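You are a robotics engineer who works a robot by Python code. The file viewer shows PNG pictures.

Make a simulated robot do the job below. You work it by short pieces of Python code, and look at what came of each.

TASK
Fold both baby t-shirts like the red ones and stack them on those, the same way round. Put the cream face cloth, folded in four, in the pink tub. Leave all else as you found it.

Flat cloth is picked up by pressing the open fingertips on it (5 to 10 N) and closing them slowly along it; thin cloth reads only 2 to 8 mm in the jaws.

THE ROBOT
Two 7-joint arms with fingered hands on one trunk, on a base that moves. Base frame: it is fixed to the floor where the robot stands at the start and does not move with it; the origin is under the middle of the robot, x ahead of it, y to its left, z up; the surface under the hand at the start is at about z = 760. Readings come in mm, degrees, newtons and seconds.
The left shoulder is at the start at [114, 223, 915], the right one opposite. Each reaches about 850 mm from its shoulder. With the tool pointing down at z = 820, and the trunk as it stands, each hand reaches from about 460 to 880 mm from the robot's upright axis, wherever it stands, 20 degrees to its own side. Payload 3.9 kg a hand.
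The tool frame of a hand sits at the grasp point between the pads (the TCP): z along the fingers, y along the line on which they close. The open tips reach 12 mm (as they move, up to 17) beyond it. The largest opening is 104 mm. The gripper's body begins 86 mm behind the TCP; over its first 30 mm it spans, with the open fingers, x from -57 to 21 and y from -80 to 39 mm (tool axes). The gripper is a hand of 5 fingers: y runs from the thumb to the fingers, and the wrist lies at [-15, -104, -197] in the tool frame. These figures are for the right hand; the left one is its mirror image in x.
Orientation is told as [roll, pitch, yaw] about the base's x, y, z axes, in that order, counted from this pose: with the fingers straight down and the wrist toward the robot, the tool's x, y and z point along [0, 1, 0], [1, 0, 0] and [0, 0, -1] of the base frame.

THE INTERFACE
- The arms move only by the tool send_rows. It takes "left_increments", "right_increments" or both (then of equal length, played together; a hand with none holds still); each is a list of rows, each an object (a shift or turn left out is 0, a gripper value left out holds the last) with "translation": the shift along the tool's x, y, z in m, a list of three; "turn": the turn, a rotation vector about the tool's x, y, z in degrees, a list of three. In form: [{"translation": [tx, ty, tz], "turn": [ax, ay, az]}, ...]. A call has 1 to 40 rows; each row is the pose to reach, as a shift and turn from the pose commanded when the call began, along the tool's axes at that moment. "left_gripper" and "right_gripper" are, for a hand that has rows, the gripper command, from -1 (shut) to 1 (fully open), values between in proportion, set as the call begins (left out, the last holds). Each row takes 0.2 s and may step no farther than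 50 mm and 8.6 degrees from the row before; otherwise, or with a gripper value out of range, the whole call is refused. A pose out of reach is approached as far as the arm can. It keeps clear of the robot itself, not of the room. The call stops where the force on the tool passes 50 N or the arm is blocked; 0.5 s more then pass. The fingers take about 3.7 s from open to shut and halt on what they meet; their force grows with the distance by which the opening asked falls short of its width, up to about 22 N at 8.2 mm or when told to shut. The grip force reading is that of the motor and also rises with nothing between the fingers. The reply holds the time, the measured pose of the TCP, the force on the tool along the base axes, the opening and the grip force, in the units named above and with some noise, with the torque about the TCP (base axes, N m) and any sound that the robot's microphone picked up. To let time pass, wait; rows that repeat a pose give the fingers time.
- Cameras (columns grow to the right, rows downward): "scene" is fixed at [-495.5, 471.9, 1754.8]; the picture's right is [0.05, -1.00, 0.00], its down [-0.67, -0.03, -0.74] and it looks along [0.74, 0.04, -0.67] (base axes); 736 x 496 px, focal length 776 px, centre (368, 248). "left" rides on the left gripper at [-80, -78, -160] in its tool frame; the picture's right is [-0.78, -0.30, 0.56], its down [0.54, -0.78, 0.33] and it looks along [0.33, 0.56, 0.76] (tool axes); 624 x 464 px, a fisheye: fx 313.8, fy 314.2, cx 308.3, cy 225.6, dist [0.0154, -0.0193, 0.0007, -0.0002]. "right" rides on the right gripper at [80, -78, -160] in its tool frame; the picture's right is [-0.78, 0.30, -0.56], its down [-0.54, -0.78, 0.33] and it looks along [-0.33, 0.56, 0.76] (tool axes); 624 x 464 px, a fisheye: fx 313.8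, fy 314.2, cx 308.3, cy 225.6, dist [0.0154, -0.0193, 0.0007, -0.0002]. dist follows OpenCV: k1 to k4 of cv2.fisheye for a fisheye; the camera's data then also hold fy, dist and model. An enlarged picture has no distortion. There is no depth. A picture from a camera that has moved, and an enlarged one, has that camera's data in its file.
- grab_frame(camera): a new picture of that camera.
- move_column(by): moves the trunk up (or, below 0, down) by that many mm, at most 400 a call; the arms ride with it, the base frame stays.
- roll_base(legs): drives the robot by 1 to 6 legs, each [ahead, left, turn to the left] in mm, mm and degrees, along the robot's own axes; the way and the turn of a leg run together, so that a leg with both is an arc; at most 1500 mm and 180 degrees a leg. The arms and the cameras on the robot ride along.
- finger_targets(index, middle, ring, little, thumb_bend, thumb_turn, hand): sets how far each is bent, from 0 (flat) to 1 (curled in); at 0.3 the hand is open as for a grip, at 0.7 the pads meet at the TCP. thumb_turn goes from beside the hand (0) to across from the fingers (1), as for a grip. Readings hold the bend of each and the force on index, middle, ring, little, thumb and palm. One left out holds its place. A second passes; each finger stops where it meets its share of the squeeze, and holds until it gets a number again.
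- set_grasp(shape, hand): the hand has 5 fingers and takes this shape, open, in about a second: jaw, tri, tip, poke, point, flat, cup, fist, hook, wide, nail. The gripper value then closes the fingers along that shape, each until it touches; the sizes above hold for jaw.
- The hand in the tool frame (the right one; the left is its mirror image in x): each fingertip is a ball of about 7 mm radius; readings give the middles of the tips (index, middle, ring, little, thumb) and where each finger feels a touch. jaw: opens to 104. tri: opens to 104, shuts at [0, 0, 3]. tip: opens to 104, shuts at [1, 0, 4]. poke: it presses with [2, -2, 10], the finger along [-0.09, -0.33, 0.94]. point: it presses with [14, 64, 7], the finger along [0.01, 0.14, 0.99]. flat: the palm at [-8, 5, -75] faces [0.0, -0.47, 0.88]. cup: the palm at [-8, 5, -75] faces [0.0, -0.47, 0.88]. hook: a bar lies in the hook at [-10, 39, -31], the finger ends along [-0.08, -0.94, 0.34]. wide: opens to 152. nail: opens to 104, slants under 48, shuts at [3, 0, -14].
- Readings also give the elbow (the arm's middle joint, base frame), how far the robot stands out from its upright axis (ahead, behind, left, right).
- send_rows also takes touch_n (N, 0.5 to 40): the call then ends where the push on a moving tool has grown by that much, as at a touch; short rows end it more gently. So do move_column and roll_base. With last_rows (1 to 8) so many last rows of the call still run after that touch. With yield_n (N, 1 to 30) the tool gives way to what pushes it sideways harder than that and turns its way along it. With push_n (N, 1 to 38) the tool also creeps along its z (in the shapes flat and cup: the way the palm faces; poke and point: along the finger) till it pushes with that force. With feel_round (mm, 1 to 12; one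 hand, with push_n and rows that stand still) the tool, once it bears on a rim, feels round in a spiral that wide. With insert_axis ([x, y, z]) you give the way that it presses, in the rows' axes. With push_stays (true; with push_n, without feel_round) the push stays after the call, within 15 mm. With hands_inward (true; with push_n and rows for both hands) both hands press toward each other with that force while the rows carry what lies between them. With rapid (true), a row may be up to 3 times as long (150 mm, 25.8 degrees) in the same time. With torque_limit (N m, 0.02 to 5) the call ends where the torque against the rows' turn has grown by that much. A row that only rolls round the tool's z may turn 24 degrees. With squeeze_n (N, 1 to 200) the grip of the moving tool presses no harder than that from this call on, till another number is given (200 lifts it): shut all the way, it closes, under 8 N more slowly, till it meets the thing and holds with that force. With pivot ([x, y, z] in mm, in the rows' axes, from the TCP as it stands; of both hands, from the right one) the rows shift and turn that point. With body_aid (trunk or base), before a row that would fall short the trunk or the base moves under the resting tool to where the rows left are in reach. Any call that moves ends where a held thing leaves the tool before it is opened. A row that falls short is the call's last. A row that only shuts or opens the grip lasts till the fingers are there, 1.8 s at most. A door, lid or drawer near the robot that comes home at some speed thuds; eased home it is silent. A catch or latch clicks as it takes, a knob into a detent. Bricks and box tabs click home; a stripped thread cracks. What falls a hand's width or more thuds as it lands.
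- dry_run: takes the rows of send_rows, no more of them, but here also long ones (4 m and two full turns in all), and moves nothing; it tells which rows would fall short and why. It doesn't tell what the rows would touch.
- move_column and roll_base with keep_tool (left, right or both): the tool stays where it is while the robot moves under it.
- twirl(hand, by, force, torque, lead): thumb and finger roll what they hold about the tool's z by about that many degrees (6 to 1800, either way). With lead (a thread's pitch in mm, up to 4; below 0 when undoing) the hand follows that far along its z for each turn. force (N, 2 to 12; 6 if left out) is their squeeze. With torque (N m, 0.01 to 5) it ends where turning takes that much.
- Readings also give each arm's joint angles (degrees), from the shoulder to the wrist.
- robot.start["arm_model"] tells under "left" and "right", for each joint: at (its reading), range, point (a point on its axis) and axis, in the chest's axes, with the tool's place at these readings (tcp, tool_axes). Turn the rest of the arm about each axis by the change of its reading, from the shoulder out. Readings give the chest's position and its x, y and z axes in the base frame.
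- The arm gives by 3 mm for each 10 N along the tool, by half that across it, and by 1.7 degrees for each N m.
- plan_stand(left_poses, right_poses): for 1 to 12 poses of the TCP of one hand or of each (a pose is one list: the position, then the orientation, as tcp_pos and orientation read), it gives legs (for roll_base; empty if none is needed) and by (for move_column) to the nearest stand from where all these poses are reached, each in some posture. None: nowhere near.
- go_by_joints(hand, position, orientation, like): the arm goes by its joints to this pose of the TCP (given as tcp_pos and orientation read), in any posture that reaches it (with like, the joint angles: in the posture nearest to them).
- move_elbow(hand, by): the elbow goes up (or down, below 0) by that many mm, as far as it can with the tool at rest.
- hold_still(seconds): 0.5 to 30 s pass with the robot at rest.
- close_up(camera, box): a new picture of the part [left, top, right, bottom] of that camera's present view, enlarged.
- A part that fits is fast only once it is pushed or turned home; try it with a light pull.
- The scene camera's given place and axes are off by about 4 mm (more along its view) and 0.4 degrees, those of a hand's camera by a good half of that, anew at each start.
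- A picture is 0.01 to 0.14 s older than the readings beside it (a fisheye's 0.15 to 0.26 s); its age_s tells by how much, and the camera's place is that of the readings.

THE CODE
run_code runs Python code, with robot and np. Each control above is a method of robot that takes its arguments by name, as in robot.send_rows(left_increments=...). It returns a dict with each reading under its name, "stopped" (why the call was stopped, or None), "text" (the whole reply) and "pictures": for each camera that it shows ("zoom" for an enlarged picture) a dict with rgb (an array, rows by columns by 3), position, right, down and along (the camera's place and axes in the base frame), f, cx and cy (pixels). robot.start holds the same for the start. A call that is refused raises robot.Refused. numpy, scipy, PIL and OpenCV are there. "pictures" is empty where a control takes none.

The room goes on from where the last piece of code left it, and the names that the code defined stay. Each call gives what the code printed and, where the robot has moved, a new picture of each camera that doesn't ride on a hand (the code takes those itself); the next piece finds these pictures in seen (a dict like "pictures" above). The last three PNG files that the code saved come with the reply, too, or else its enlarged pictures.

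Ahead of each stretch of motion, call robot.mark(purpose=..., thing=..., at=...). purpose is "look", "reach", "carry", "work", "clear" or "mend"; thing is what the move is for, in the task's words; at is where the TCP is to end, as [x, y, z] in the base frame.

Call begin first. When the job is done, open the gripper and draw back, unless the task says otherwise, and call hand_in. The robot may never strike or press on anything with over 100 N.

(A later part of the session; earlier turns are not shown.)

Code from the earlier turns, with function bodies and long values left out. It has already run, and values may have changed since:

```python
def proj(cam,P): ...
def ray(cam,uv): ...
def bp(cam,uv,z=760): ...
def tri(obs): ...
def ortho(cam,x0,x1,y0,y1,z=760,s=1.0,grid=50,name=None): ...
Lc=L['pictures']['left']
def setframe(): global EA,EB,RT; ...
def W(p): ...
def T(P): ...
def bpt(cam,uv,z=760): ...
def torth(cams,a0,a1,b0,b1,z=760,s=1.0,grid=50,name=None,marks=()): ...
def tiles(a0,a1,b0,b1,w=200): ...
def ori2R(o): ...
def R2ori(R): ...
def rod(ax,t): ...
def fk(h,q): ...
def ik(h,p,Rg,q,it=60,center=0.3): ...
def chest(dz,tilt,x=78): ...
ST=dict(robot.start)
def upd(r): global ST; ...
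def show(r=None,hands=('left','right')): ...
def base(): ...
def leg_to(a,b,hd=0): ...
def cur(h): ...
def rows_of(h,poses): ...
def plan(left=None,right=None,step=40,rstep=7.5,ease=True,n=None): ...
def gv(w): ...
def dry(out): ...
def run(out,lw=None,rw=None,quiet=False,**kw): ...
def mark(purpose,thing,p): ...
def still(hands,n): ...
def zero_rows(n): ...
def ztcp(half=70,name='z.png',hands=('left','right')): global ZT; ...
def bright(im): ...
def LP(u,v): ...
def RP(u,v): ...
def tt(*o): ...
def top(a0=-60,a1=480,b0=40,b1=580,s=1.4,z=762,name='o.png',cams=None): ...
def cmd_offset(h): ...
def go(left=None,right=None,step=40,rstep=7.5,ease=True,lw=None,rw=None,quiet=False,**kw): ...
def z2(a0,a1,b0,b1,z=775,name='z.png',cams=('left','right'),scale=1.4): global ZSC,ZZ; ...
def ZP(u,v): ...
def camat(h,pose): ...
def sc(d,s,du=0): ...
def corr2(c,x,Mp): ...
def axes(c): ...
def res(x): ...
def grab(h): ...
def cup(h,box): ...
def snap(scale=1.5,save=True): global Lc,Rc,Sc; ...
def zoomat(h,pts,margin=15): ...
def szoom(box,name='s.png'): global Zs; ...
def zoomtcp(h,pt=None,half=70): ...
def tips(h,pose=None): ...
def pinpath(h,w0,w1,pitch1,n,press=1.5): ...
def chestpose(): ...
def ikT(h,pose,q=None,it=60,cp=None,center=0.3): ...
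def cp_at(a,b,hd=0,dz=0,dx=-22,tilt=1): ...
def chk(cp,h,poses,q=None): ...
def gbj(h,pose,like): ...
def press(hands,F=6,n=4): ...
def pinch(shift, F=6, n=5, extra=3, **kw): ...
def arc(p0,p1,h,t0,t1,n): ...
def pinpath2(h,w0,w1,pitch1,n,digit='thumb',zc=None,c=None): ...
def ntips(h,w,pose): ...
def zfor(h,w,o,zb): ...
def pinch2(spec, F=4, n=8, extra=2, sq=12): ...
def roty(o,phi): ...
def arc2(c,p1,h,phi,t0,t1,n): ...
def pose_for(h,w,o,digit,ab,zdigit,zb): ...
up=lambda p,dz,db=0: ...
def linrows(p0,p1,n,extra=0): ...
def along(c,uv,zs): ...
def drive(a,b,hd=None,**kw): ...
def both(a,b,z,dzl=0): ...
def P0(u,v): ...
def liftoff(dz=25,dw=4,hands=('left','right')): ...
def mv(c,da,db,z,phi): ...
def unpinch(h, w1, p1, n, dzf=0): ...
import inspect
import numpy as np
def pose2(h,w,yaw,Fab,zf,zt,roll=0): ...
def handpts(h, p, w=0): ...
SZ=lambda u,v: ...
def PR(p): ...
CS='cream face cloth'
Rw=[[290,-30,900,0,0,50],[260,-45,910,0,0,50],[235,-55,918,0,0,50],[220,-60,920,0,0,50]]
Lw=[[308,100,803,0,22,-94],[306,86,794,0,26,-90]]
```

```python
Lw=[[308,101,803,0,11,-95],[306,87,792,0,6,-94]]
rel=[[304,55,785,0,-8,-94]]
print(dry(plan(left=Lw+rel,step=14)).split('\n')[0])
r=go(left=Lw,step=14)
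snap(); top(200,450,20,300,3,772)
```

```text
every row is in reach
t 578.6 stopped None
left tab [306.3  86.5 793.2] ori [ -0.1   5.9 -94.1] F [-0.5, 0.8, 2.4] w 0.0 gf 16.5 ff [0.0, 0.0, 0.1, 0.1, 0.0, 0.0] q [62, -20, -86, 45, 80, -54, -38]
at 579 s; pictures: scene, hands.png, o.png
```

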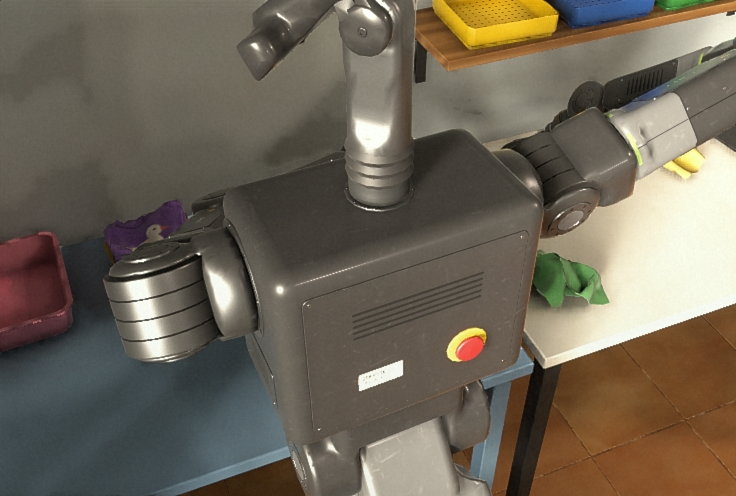

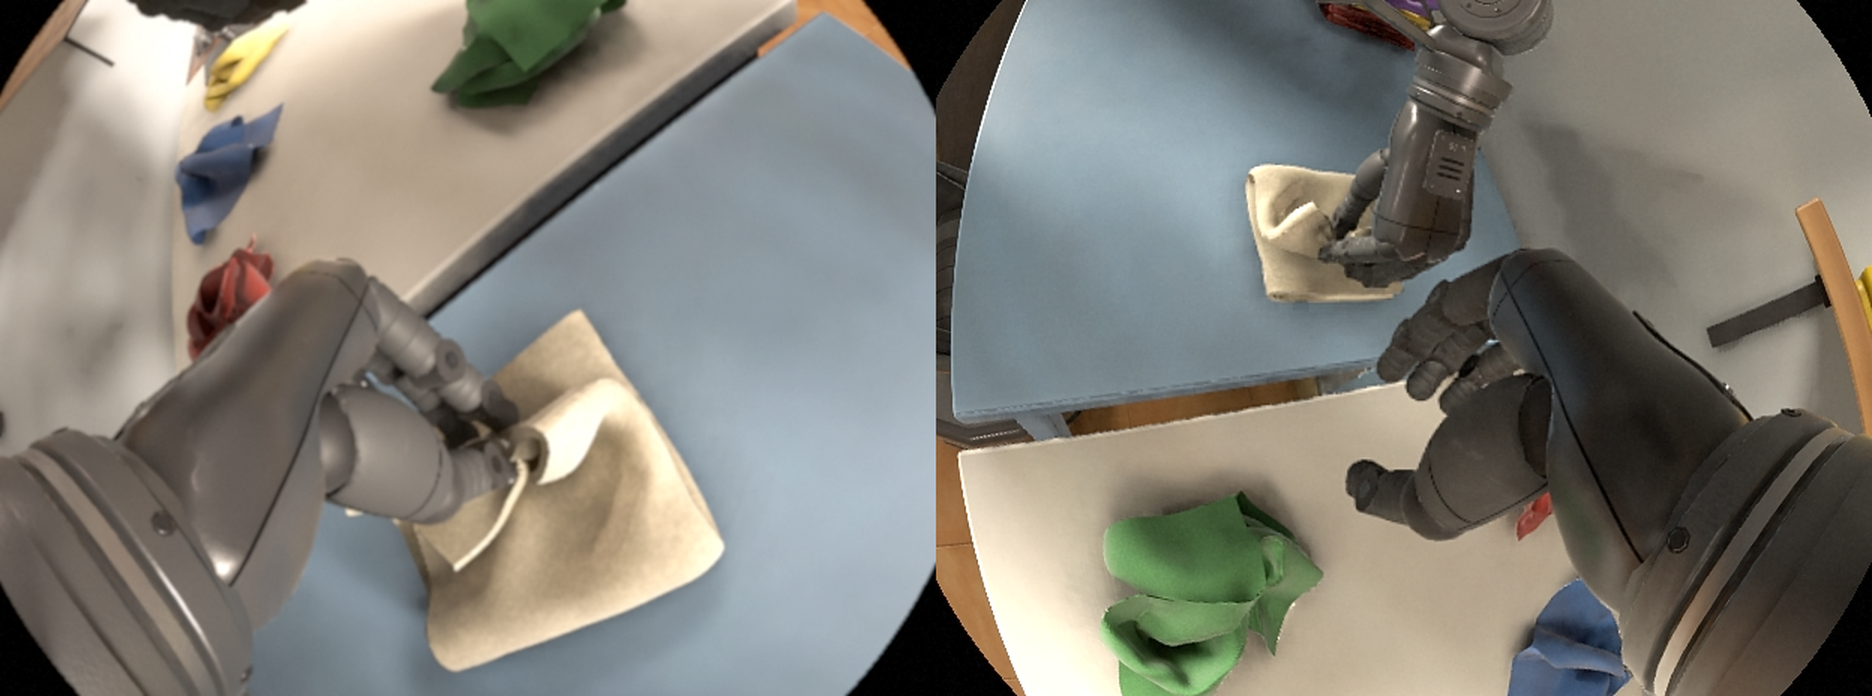

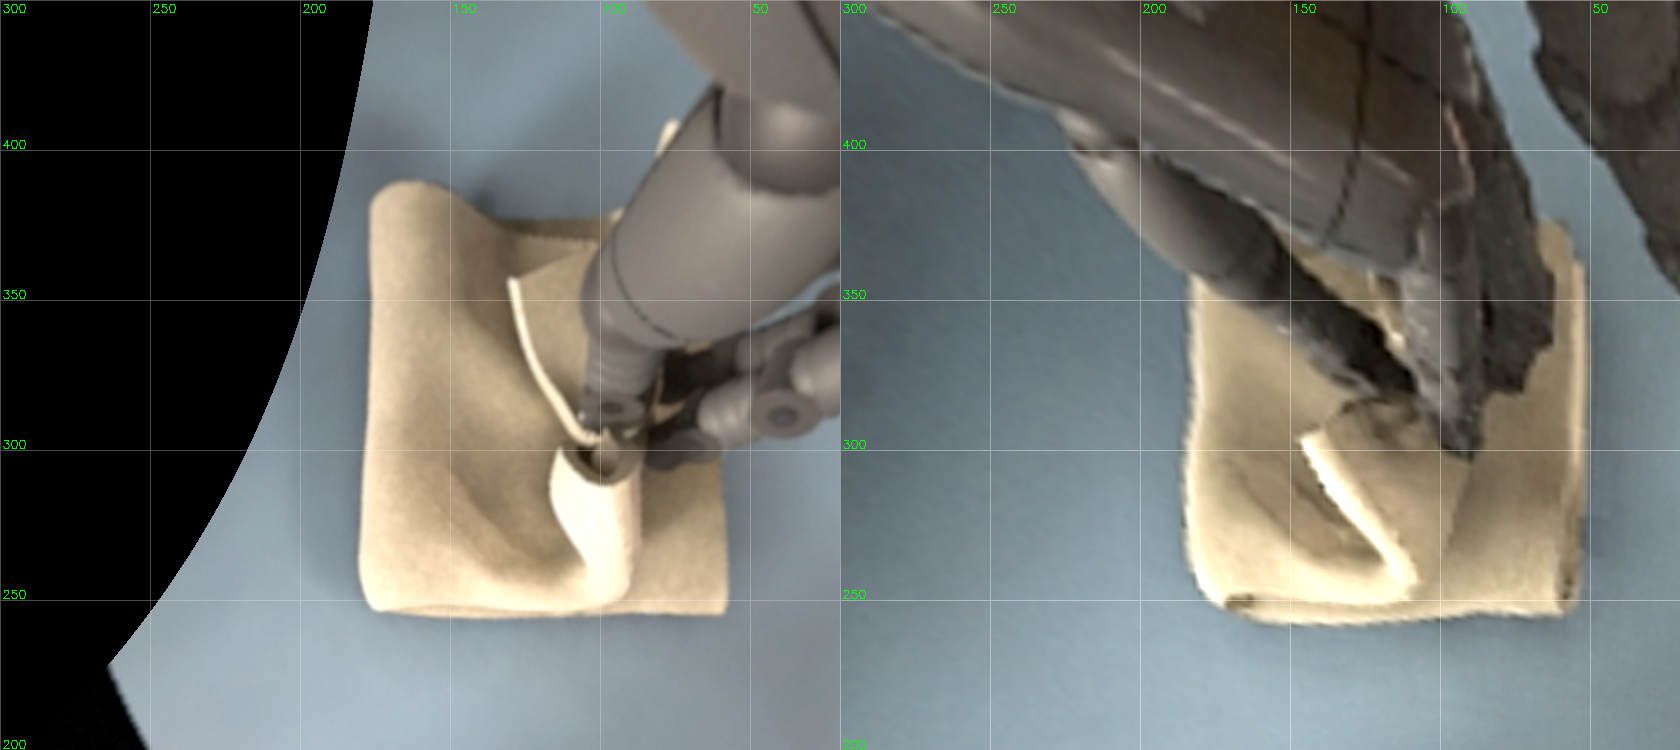

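```python
cl=cur('left')
l1=np.array([305,58,796,0,-6,-94.])
mark('clear',CS,[305,100,860,0,0,0])
r=run({'left':linrows(cl,l1,6)},lw=22,quiet=True)
r=go(left=[[305,56,822,0,-8,-94],[305,110,865,0,-6,-94]],lw=36)
snap(); top(200,450,0,280,3,775)
```

```text
t 581.7 stopped None
left tab [305.3 110.9 866. ] ori [  0.3  -6.  -94.2] F [-0.6, -0.4, 1.1] w 34.6 gf 0.1 ff [0.1, 0.0, 0.0, 0.0, 0.0, 0.0] q [68, -5, -87, 69, 88, -48, -32]
at 582 s; pictures: scene, hands.png, o.png
```

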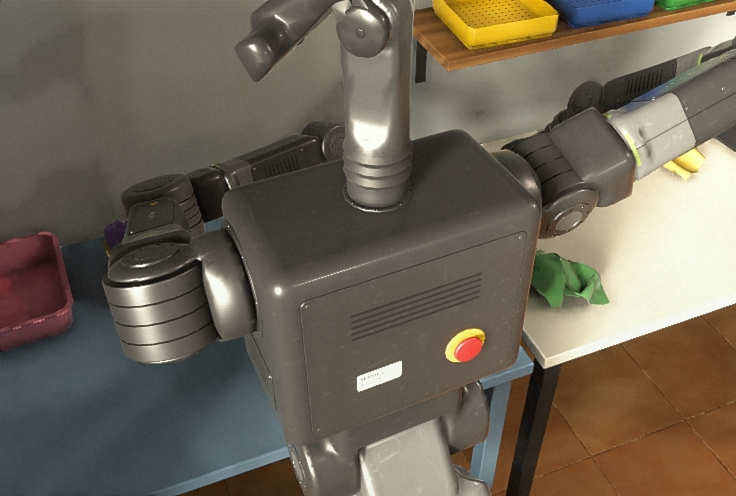

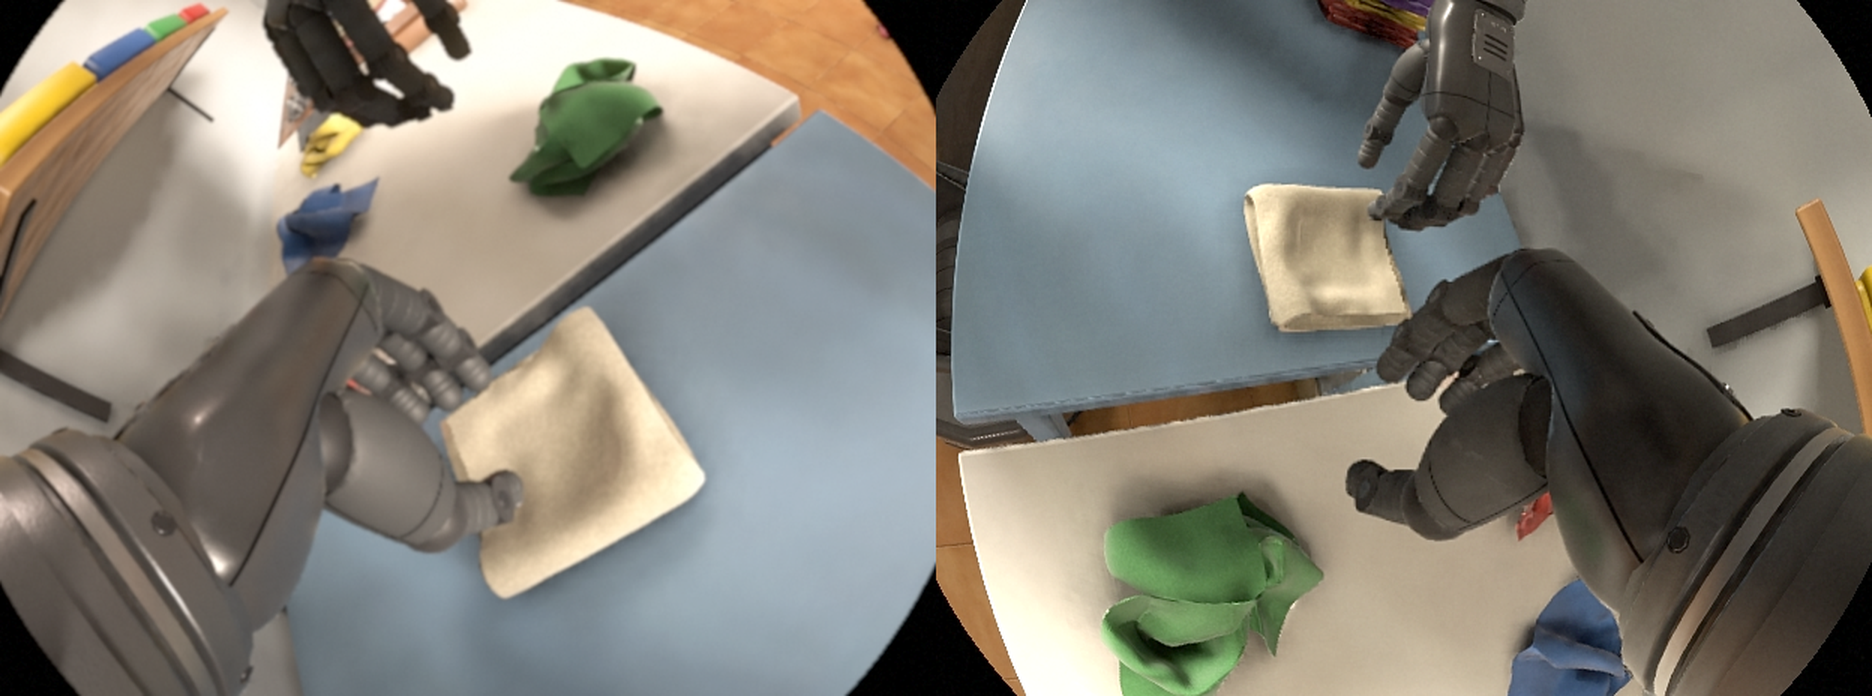

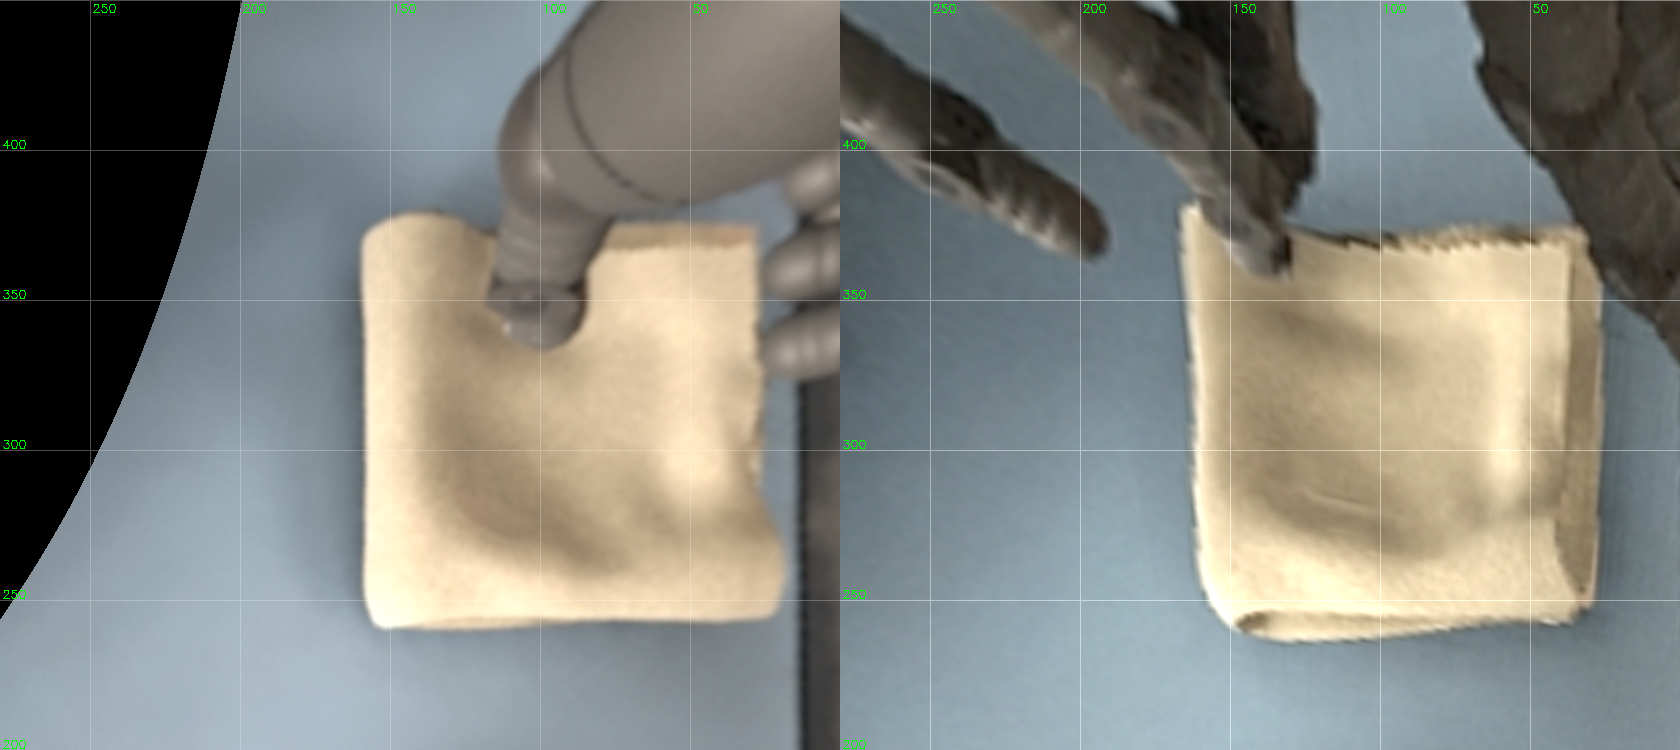

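```python
pl=pose_for('left',52,[0,-8,-90],'fingers',(309,114),'thumb',769)
print(np.round(pl,1),np.round(ntips('left',52,pl)).tolist())
mark('reach',CS,pl)
r=go(left=[up(pl,45)+np.array([0,2,0,0,0,0]),up(pl,20)+np.array([0,2,0,0,0,0]),pl],lw=52,step=20,quiet=True)
r=press(['left'],F=7,n=5)
show(r)
print(np.round(ntips('left',52,cur('left')),1))
ztcp(80,hands=('left',))
szoom([0,200,200,360])
```

```text
[306.5 147.2 783.6   0.   -8.  -90. ] [[300.0, 114.0, 784.0], [318.0, 114.0, 784.0], [334.0, 114.0, 788.0], [350.0, 114.0, 800.0], [306.0, 180.0, 776.0]]
t 584.8 stopped None
left tab [305.4 145.9 779.5] ori [ -0.3  -8.3 -90.2] F [-0.9, 1.2, 4.3] w 50.8 gf 0.0 ff [0.0, 0.0, 0.0, 0.0, 0.1, 0.0] q [58, 0, -88, 67, 87, -39, -39]
right tab [219.8 -59.8 920.6] ori [-0.1  0.1 50.1] F [-0.2, 0.1, 0.0] w 35.3 gf 0.0 ff [0.0, 0.1, 0.0, 0.0, 0.1, 0.0] q [16, 111, -49, 120, 137, -25, -66]
[[299.2 112.7 780.3]
 [316.2 112.7 780.2]
 [332.7 112.1 784. ]
 [348.3 112.8 796.2]
 [305.5 178.6 771.7]]
at 585 s; pictures: scene, z.png, s.png
```

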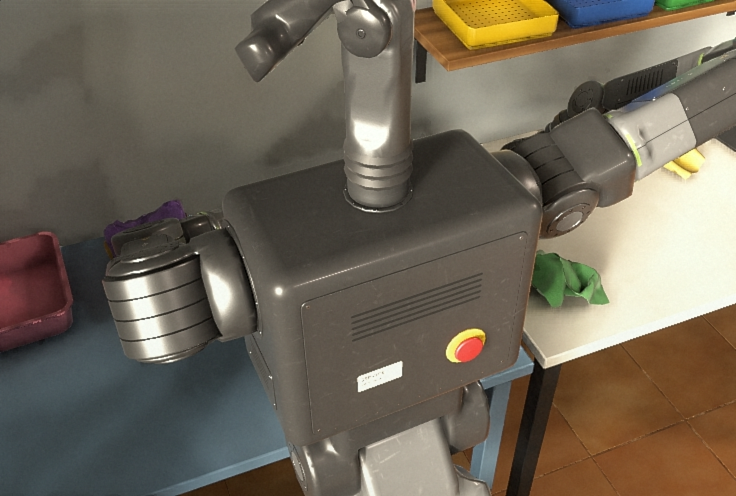

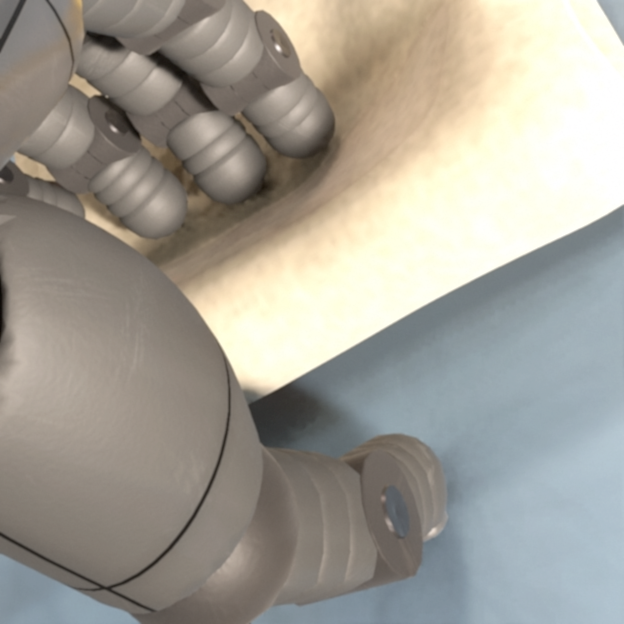

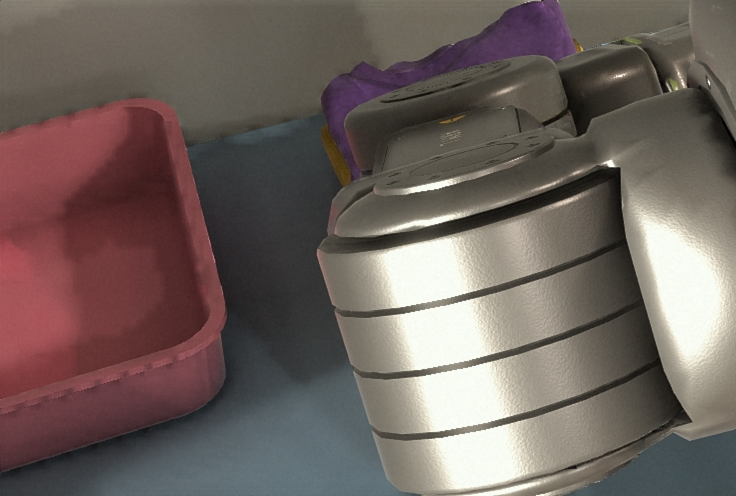

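```python
mark('carry',CS,cur('left'))
r=pinch2({'left':('fingers',-30)},F=6,n=9,extra=2,sq=18)
snap(); ztcp(90,hands=('left',))
for z in (830,845,860):
    print(z,[np.round(bpt(*SZ(*p),z=z)[:2]).tolist() for p in [(228,318),(160,100),(0,133),(0,405),(190,345)]])
print([np.round(bpt(*SZ(*p),z=761)[:2]).tolist() for p in [(225,385),(200,410),(0,473)]])
```

```text
t 587.5 stopped None
left tab [305.3 117.7 782.4] ori [ -0.2 -29.6 -90.1] F [-1.8, 0.1, 4.1] w 0.0 gf 18.2 ff [0.0, 0.0, 0.0, 0.2, 0.0, 0.0] q [44, 0, -71, 61, 105, -37, -74]
830 [[359.0, 679.0], [559.0, 697.0], [563.0, 786.0], [338.0, 794.0], [346.0, 699.0]]
845 [[342.0, 677.0], [539.0, 694.0], [543.0, 782.0], [322.0, 790.0], [329.0, 697.0]]
860 [[325.0, 674.0], [519.0, 692.0], [523.0, 778.0], [306.0, 787.0], [313.0, 695.0]]
[[382.0, 695.0], [367.0, 710.0], [361.0, 814.0]]
at 588 s; pictures: scene, hands.png, z.png
```

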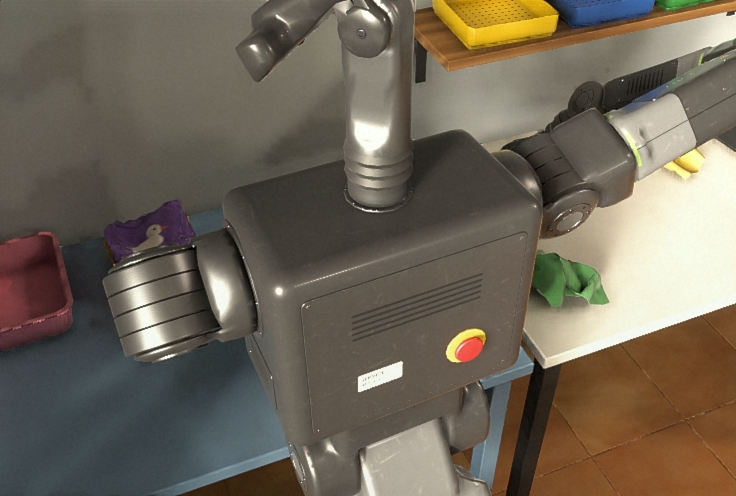

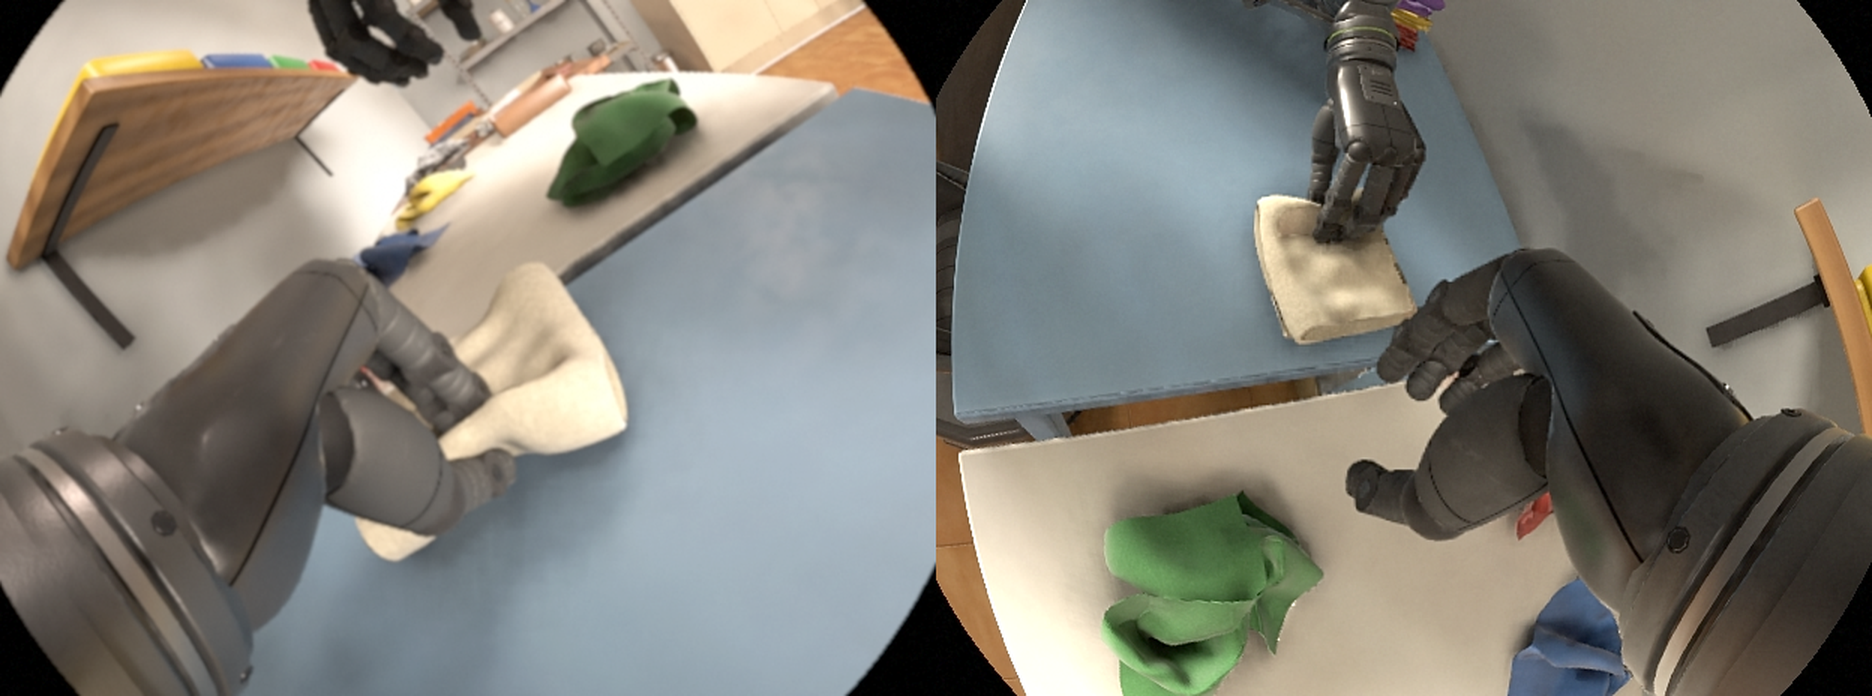

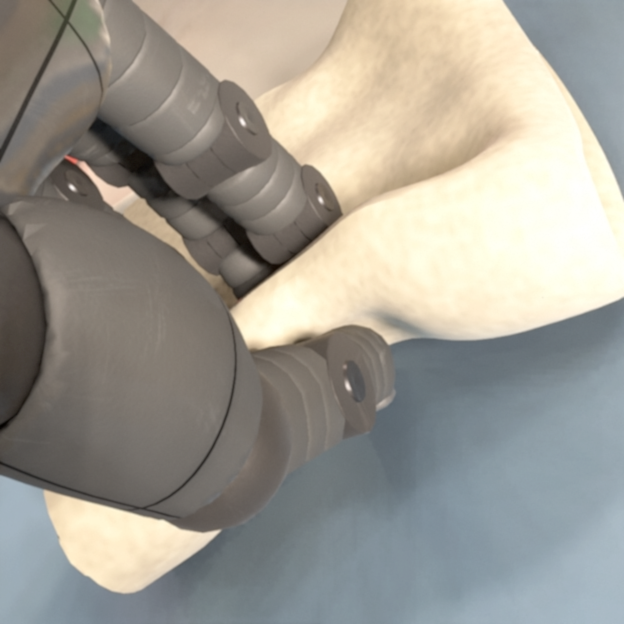

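```python
Lw=[[305,120,808,0,-32,-90],[307,128,855,0,-35,-88],[315,160,915,0,-36,-78]]
mark('carry',CS,[410,785,800,0,0,0])
r=go(left=Lw,step=25)
snap(); z2(230,390,40,220,850,name='z.png')
```

```text
t 589.6 stopped None
left tab [315.  159.5 913.3] ori [ -0.3 -36.2 -78.1] F [-1.4, -0.6, 1.0] w 0.0 gf 18.2 ff [0.0, 0.0, 0.1, 0.1, 0.0, 0.0] q [54, 17, -78, 93, 82, -20, -29]
at 592 s; pictures: scene, hands.png, z.png
```

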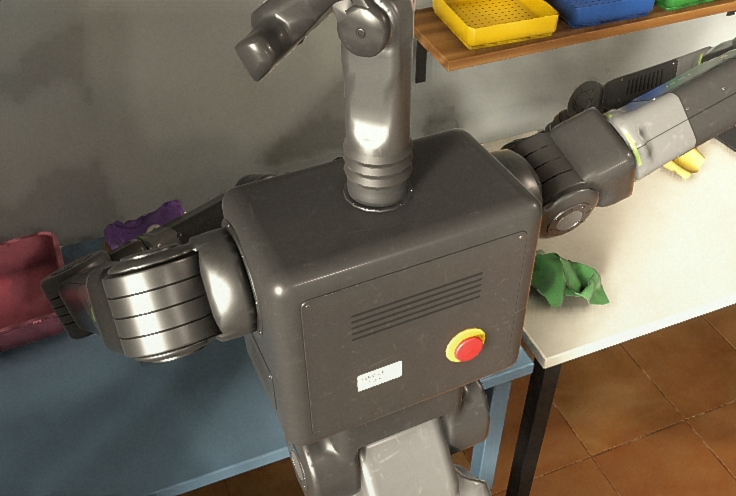

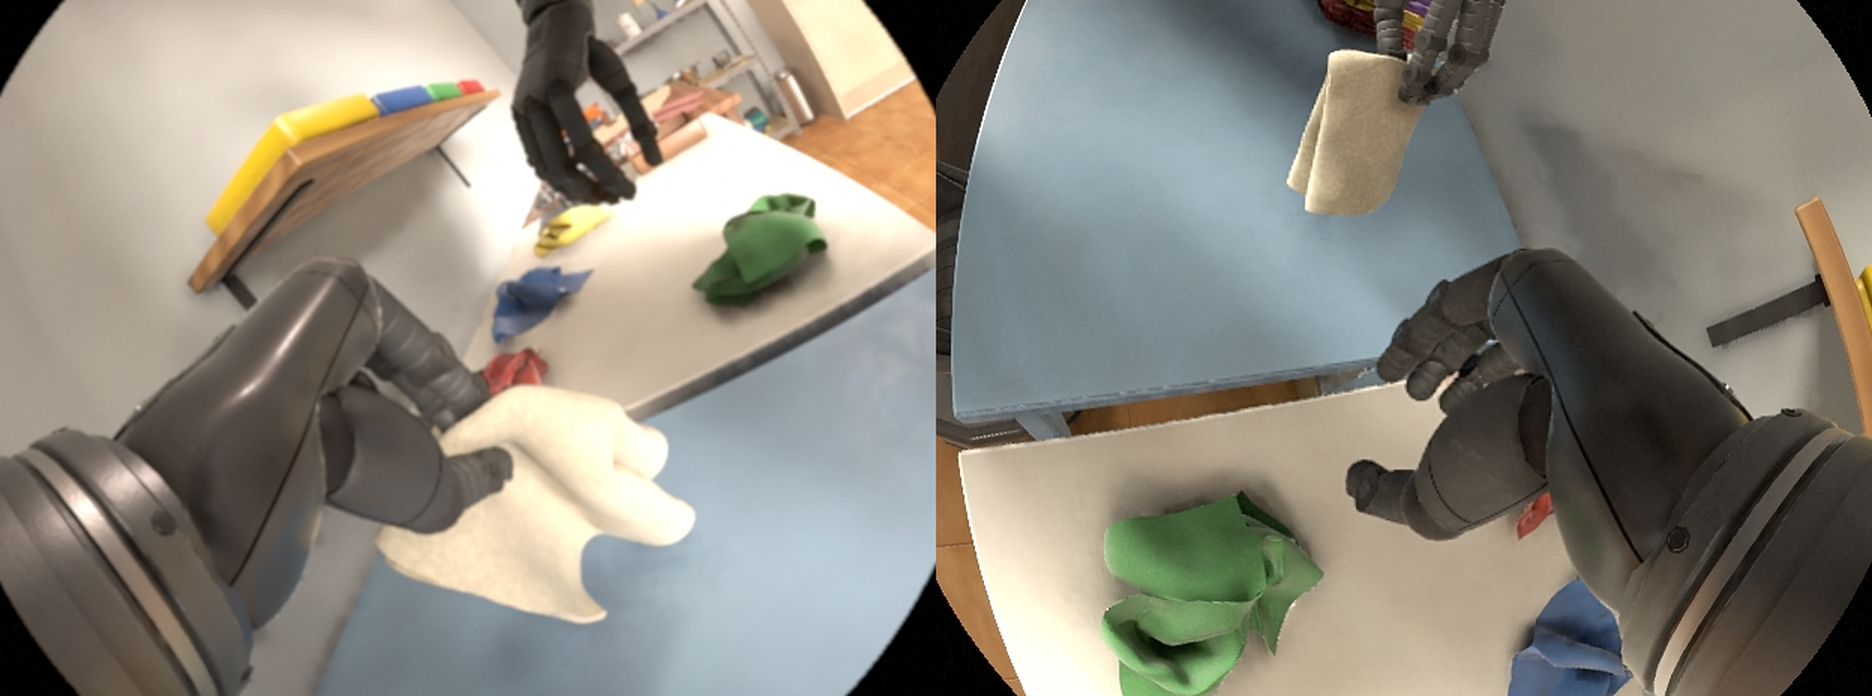

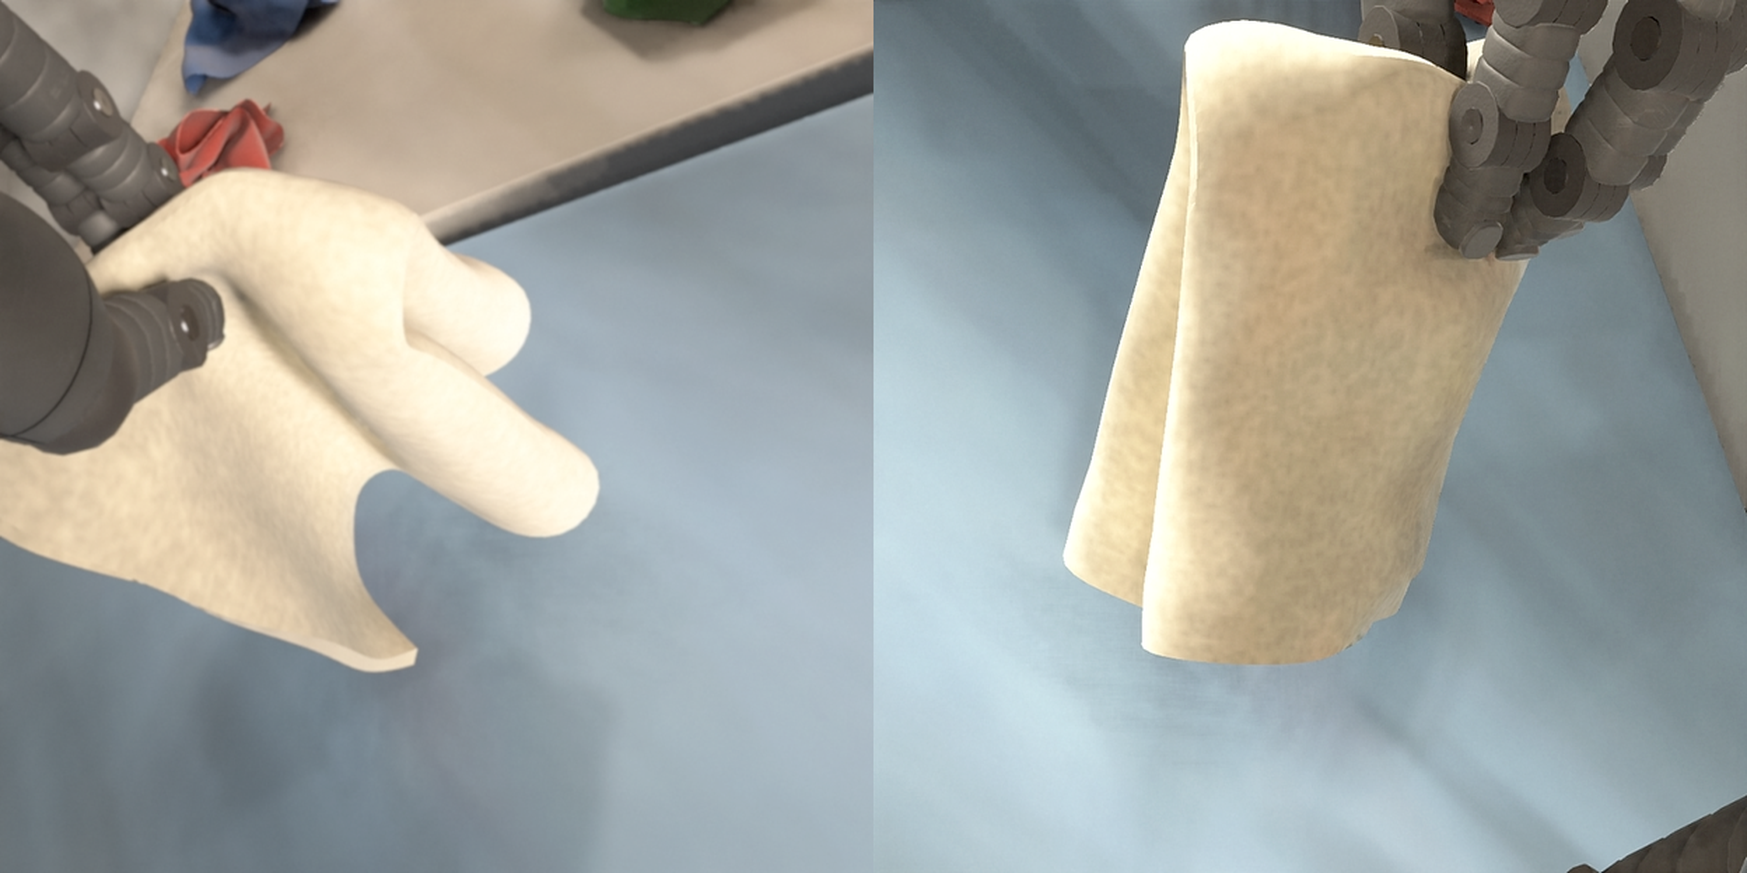

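```python
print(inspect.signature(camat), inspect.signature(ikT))
c=camat('right',[111.56,440.65,878.9,0,0.2,69.7])
for uv,z in [((1200,125),0),((1150,110),0),((1262,0),761),((1200,130),761),((1480,95),761),((1130,350),761)]:
    print(uv,z,np.round(bpt(c,((uv[0]-936)/1.5,uv[1]/1.5),z=z)))
c=camat('right',[104.7,400.5,818.7,0.4,5.2,86.3])
for uv,z in [((1310,100),0),((1280,75),0),((1408,0),761),((1620,130),761)]:
    print(uv,z,np.round(bpt(c,((uv[0]-936)/1.5,uv[1]/1.5),z=z)))
print(np.round(T(ST['left_elbow'])), ST['left_joints'] if 'left_joints' in ST else list(ST))
```

```text
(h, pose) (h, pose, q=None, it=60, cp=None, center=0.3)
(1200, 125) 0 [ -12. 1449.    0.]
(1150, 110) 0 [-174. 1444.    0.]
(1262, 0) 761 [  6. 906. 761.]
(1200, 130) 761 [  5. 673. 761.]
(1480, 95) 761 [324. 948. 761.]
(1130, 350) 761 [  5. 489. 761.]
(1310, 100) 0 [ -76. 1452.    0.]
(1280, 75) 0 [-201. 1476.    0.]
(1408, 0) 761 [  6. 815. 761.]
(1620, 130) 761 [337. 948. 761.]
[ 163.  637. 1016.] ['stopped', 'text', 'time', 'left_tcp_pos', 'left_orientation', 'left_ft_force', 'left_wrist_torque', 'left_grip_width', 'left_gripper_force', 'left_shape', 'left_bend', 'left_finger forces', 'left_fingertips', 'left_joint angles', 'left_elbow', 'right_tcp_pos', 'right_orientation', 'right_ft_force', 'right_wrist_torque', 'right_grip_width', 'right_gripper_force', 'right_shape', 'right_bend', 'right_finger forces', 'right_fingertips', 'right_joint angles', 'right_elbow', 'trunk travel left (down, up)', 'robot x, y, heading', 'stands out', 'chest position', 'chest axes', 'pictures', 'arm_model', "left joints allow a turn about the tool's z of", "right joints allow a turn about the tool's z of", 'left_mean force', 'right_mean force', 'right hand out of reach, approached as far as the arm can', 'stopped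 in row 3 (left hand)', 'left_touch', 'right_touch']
at 592 s; pictures: none, as the robot has not moved
```

```python
Lw=[[365,290,985,0,-36,-55],[410,460,1020,0,-36,-28],[435,640,1020,0,-36,-10],[465,785,990,0,-36,2]]
Dw=[[505,800,930,0,-36,3],[500,800,880,0,-32,4],[465,797,840,0,-22,4],[438,795,808,0,-10,4],[430,794,793,0,-4,4]]
print(dry(plan(left=Lw)).split('\n')[0])
print(dry(plan(left=Lw+Dw,step=45)).split('\n')[0])
```

```text
every row is in reach
every row is in reach
at 592 s; pictures: scene
```

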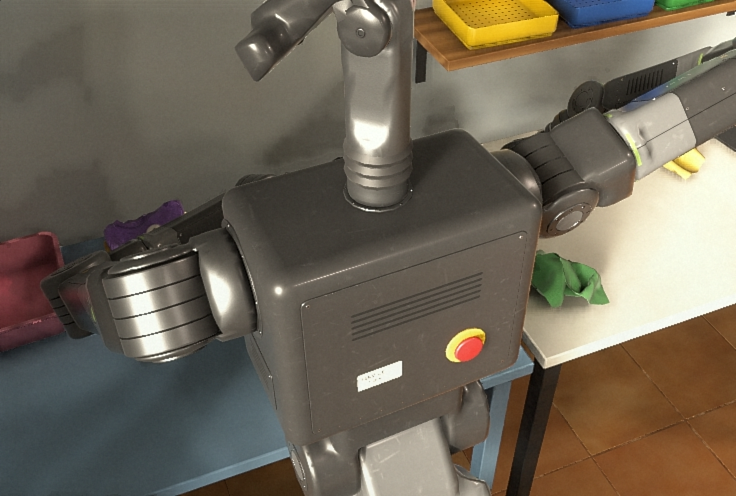

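```python
mark('carry',CS,Dw[-1])
r=go(left=Lw,step=40)
print(np.round(T(ST['left_elbow'])))
snap(); top(300,620,640,960,2.5,832,cams=('left',))
szoom([0,120,240,360])
```

```text
t 596.6 stopped None
left tab [462.9 785.9 992.2] ori [  0.1 -36.4   2.3] F [-1.2, 1.0, 0.5] w 0.0 gf 17.8 ff [0.1, 0.0, 0.1, 0.0, 0.0, 0.0] q [20, 63, -18, 98, 32, -27, 34]
[ -36.  840. 1066.]
Traceback (most recent call last):
  File "code262", line 4, in <module>
    snap(); top(300,620,640,960,2.5,832,cams=('left',))
            ~~~^^^^^^^^^^^^^^^^^^^^^^^^^^^^^^^^^^^^^^^^
  File "code17", line 8, in top
    ims=[bright(torth(c,a0,a1,b0,b1,s=s,z=z)) for c in (cams or (Lc,Rc))]; Image.fromarray(np.concatenate(ims,1)).save(name)
                ~~~~~^^^^^^^^^^^^^^^^^^^^^^^
  File "code4", line 19, in torth
    uv=proj(cam,P).astype(np.float32); h,w=cam['rgb'].shape[:2]
       ~~~~^^^^^^^
  File "code3", line 5, in proj
    P=np.asarray(P,float); d=P-cam['position']
                               ~~~^^^^^^^^^^^^
TypeError: string indices must be integers, not 'str'
at 597 s; pictures: scene, hands.png
```

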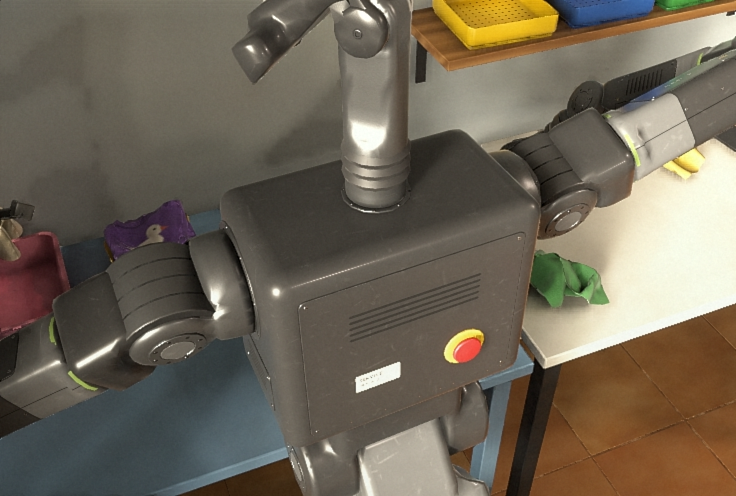

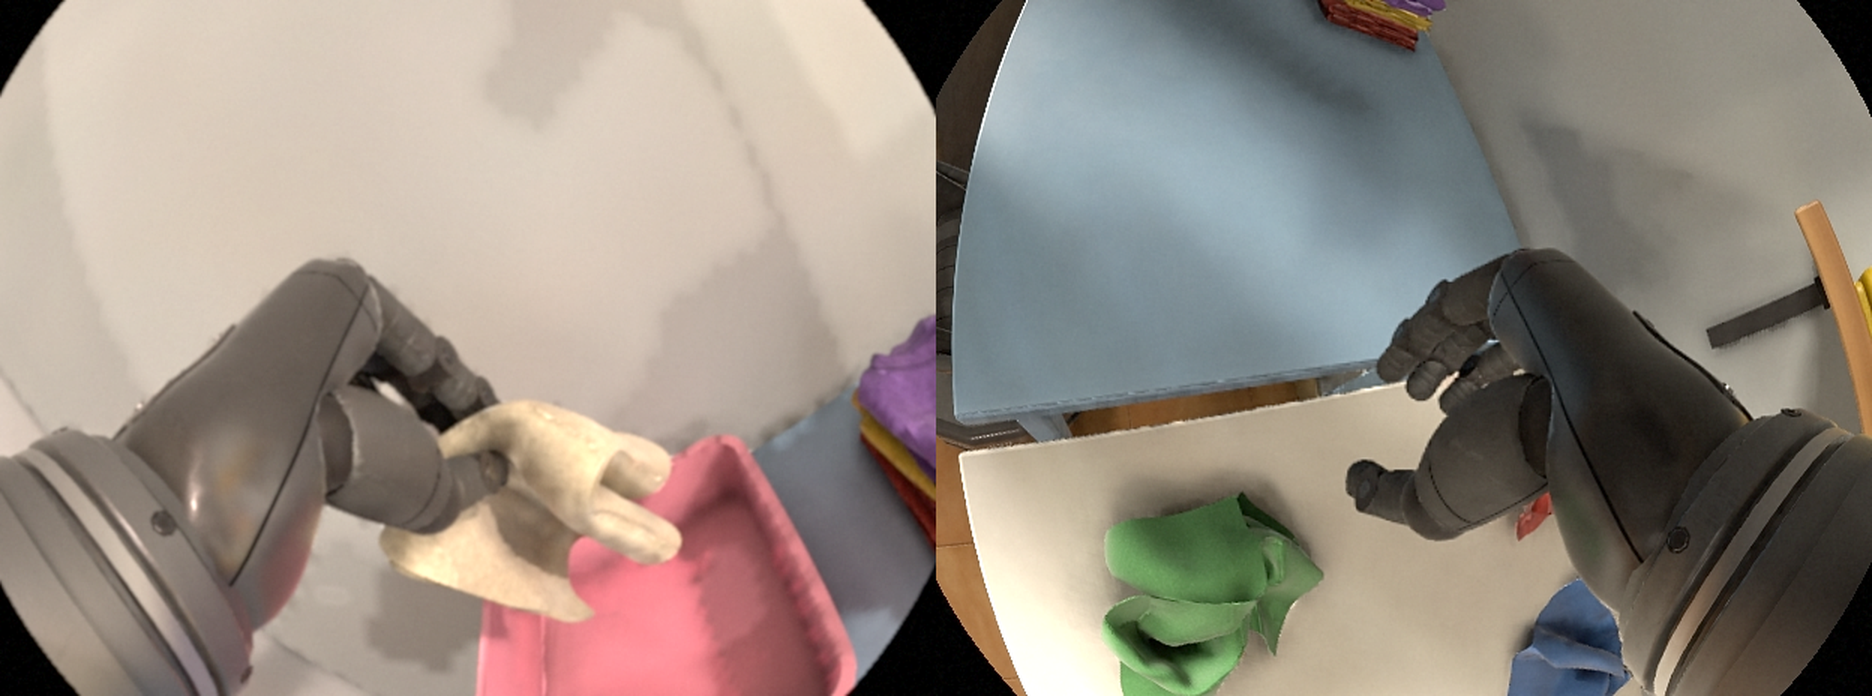

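```python
szoom([0,190,130,345])
print('far right corner',end=' '); 
for z in (820,832,845):
    print(z,[np.round(bpt(*LP(*p),z=z)[:2]).tolist() for p in [(735,437),(690,447),(800,545),(856,670),(840,690),(482,610),(478,690)]])
print('floor',[np.round(bpt(*LP(*p),z=765)[:2]).tolist() for p in [(545,620),(545,690),(735,500),(690,520),(810,640)]])
top(300,620,640,960,2.5,832,cams=(Lc,))
```

```text
far right corner 820 [[566.0, 695.0], [581.0, 729.0], [459.0, 687.0], [372.0, 683.0], [366.0, 693.0], [508.0, 920.0], [436.0, 914.0]]
832 [[554.0, 695.0], [568.0, 728.0], [452.0, 688.0], [369.0, 683.0], [363.0, 693.0], [499.0, 910.0], [430.0, 904.0]]
845 [[541.0, 695.0], [555.0, 726.0], [444.0, 688.0], [366.0, 684.0], [360.0, 693.0], [489.0, 899.0], [424.0, 893.0]]
floor [[518.0, 896.0], [451.0, 894.0], [558.0, 717.0], [560.0, 757.0], [420.0, 701.0]]
at 598 s; pictures: s.png, o.png
```

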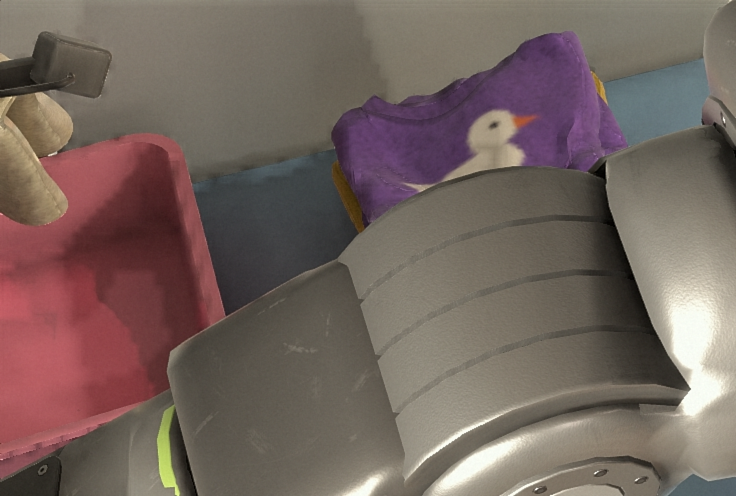

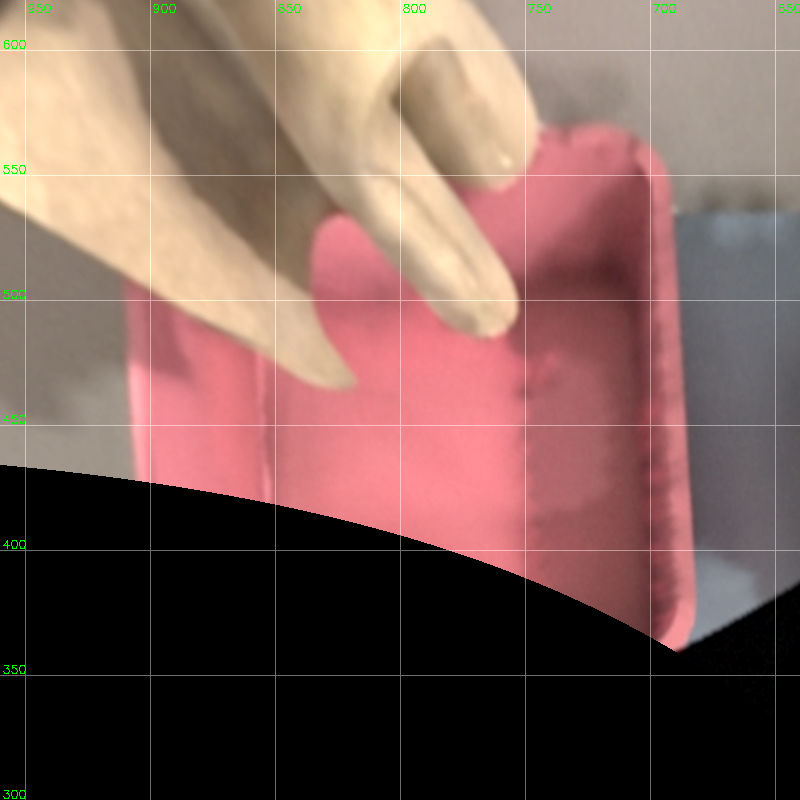

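```python
print('lower half',end=' '); tt(LP(668,552),SZ(48,218))
print('upper half',end=' '); tt(LP(660,480),SZ(62,143))
for z in (880,895,910): print(z,np.round(bpt(*LP(592,615),z=z)))
for z in (960,975,990): print(z,np.round(bpt(*LP(385,550),z=z)),np.round(bpt(*LP(615,450),z=z)))
```

```text
lower half [467. 755. 864.] [0.2 0.2]
upper half [495. 741. 890.] [1.8 1.8]
880 [435. 795. 880.]
895 [426. 788. 895.]
910 [416. 780. 910.]
960 [455. 869. 960.] [452. 740. 960.]
975 [436. 847. 975.] [434. 735. 975.]
990 [418. 825. 990.] [416. 729. 990.]
at 598 s; pictures: none, as the robot has not moved
```

```python
D1=[[440,787,970,0,-14,3],[422,790,925,0,6,4]]
D2=[[424,791,890,0,10,4],[450,793,850,0,12,4],[478,795,816,0,13,4],[492,796,799,0,13,4]]
D3=[[505,797,800,0,4,4],[500,797,860,0,0,4]]
print(dry(plan(left=D1+D2+D3,step=30)).split('\n')[0])
def outline(p,w):
    o=w/2
    loc=np.array([[0,15+o,0],[0,30+o,-25],[0,41+o*0.8,-50],[57,41+o*0.8,-50],[0,45+o*0.4,-86],[0,39,-129],[0,-15-o,0],[0,-35-o*0.75,-25],[0,-58-o*0.3,-50],[0,-80,-90],[-80,-78,-160]],float)
    return np.round(np.array(p[:3])+loc@np.array(ori2R(p[3:])).T)
print(outline(D2[-1],0).tolist()); print(outline(D3[0],26).tolist())
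```

```text
every row is in reach
[[507.0, 797.0, 796.0], [527.0, 798.0, 817.0], [543.0, 800.0, 838.0], [539.0, 856.0, 838.0], [555.0, 800.0, 873.0], [559.0, 801.0, 916.0], [477.0, 795.0, 802.0], [464.0, 794.0, 831.0], [447.0, 793.0, 861.0], [434.0, 792.0, 905.0], [458.0, 713.0, 972.0]]
[[533.0, 799.0, 798.0], [550.0, 800.0, 822.0], [560.0, 801.0, 846.0], [556.0, 858.0, 846.0], [561.0, 801.0, 882.0], [553.0, 800.0, 926.0], [477.0, 795.0, 802.0], [462.0, 794.0, 828.0], [447.0, 793.0, 854.0], [432.0, 792.0, 895.0], [444.0, 713.0, 965.0]]
at 598 s; pictures: scene
```

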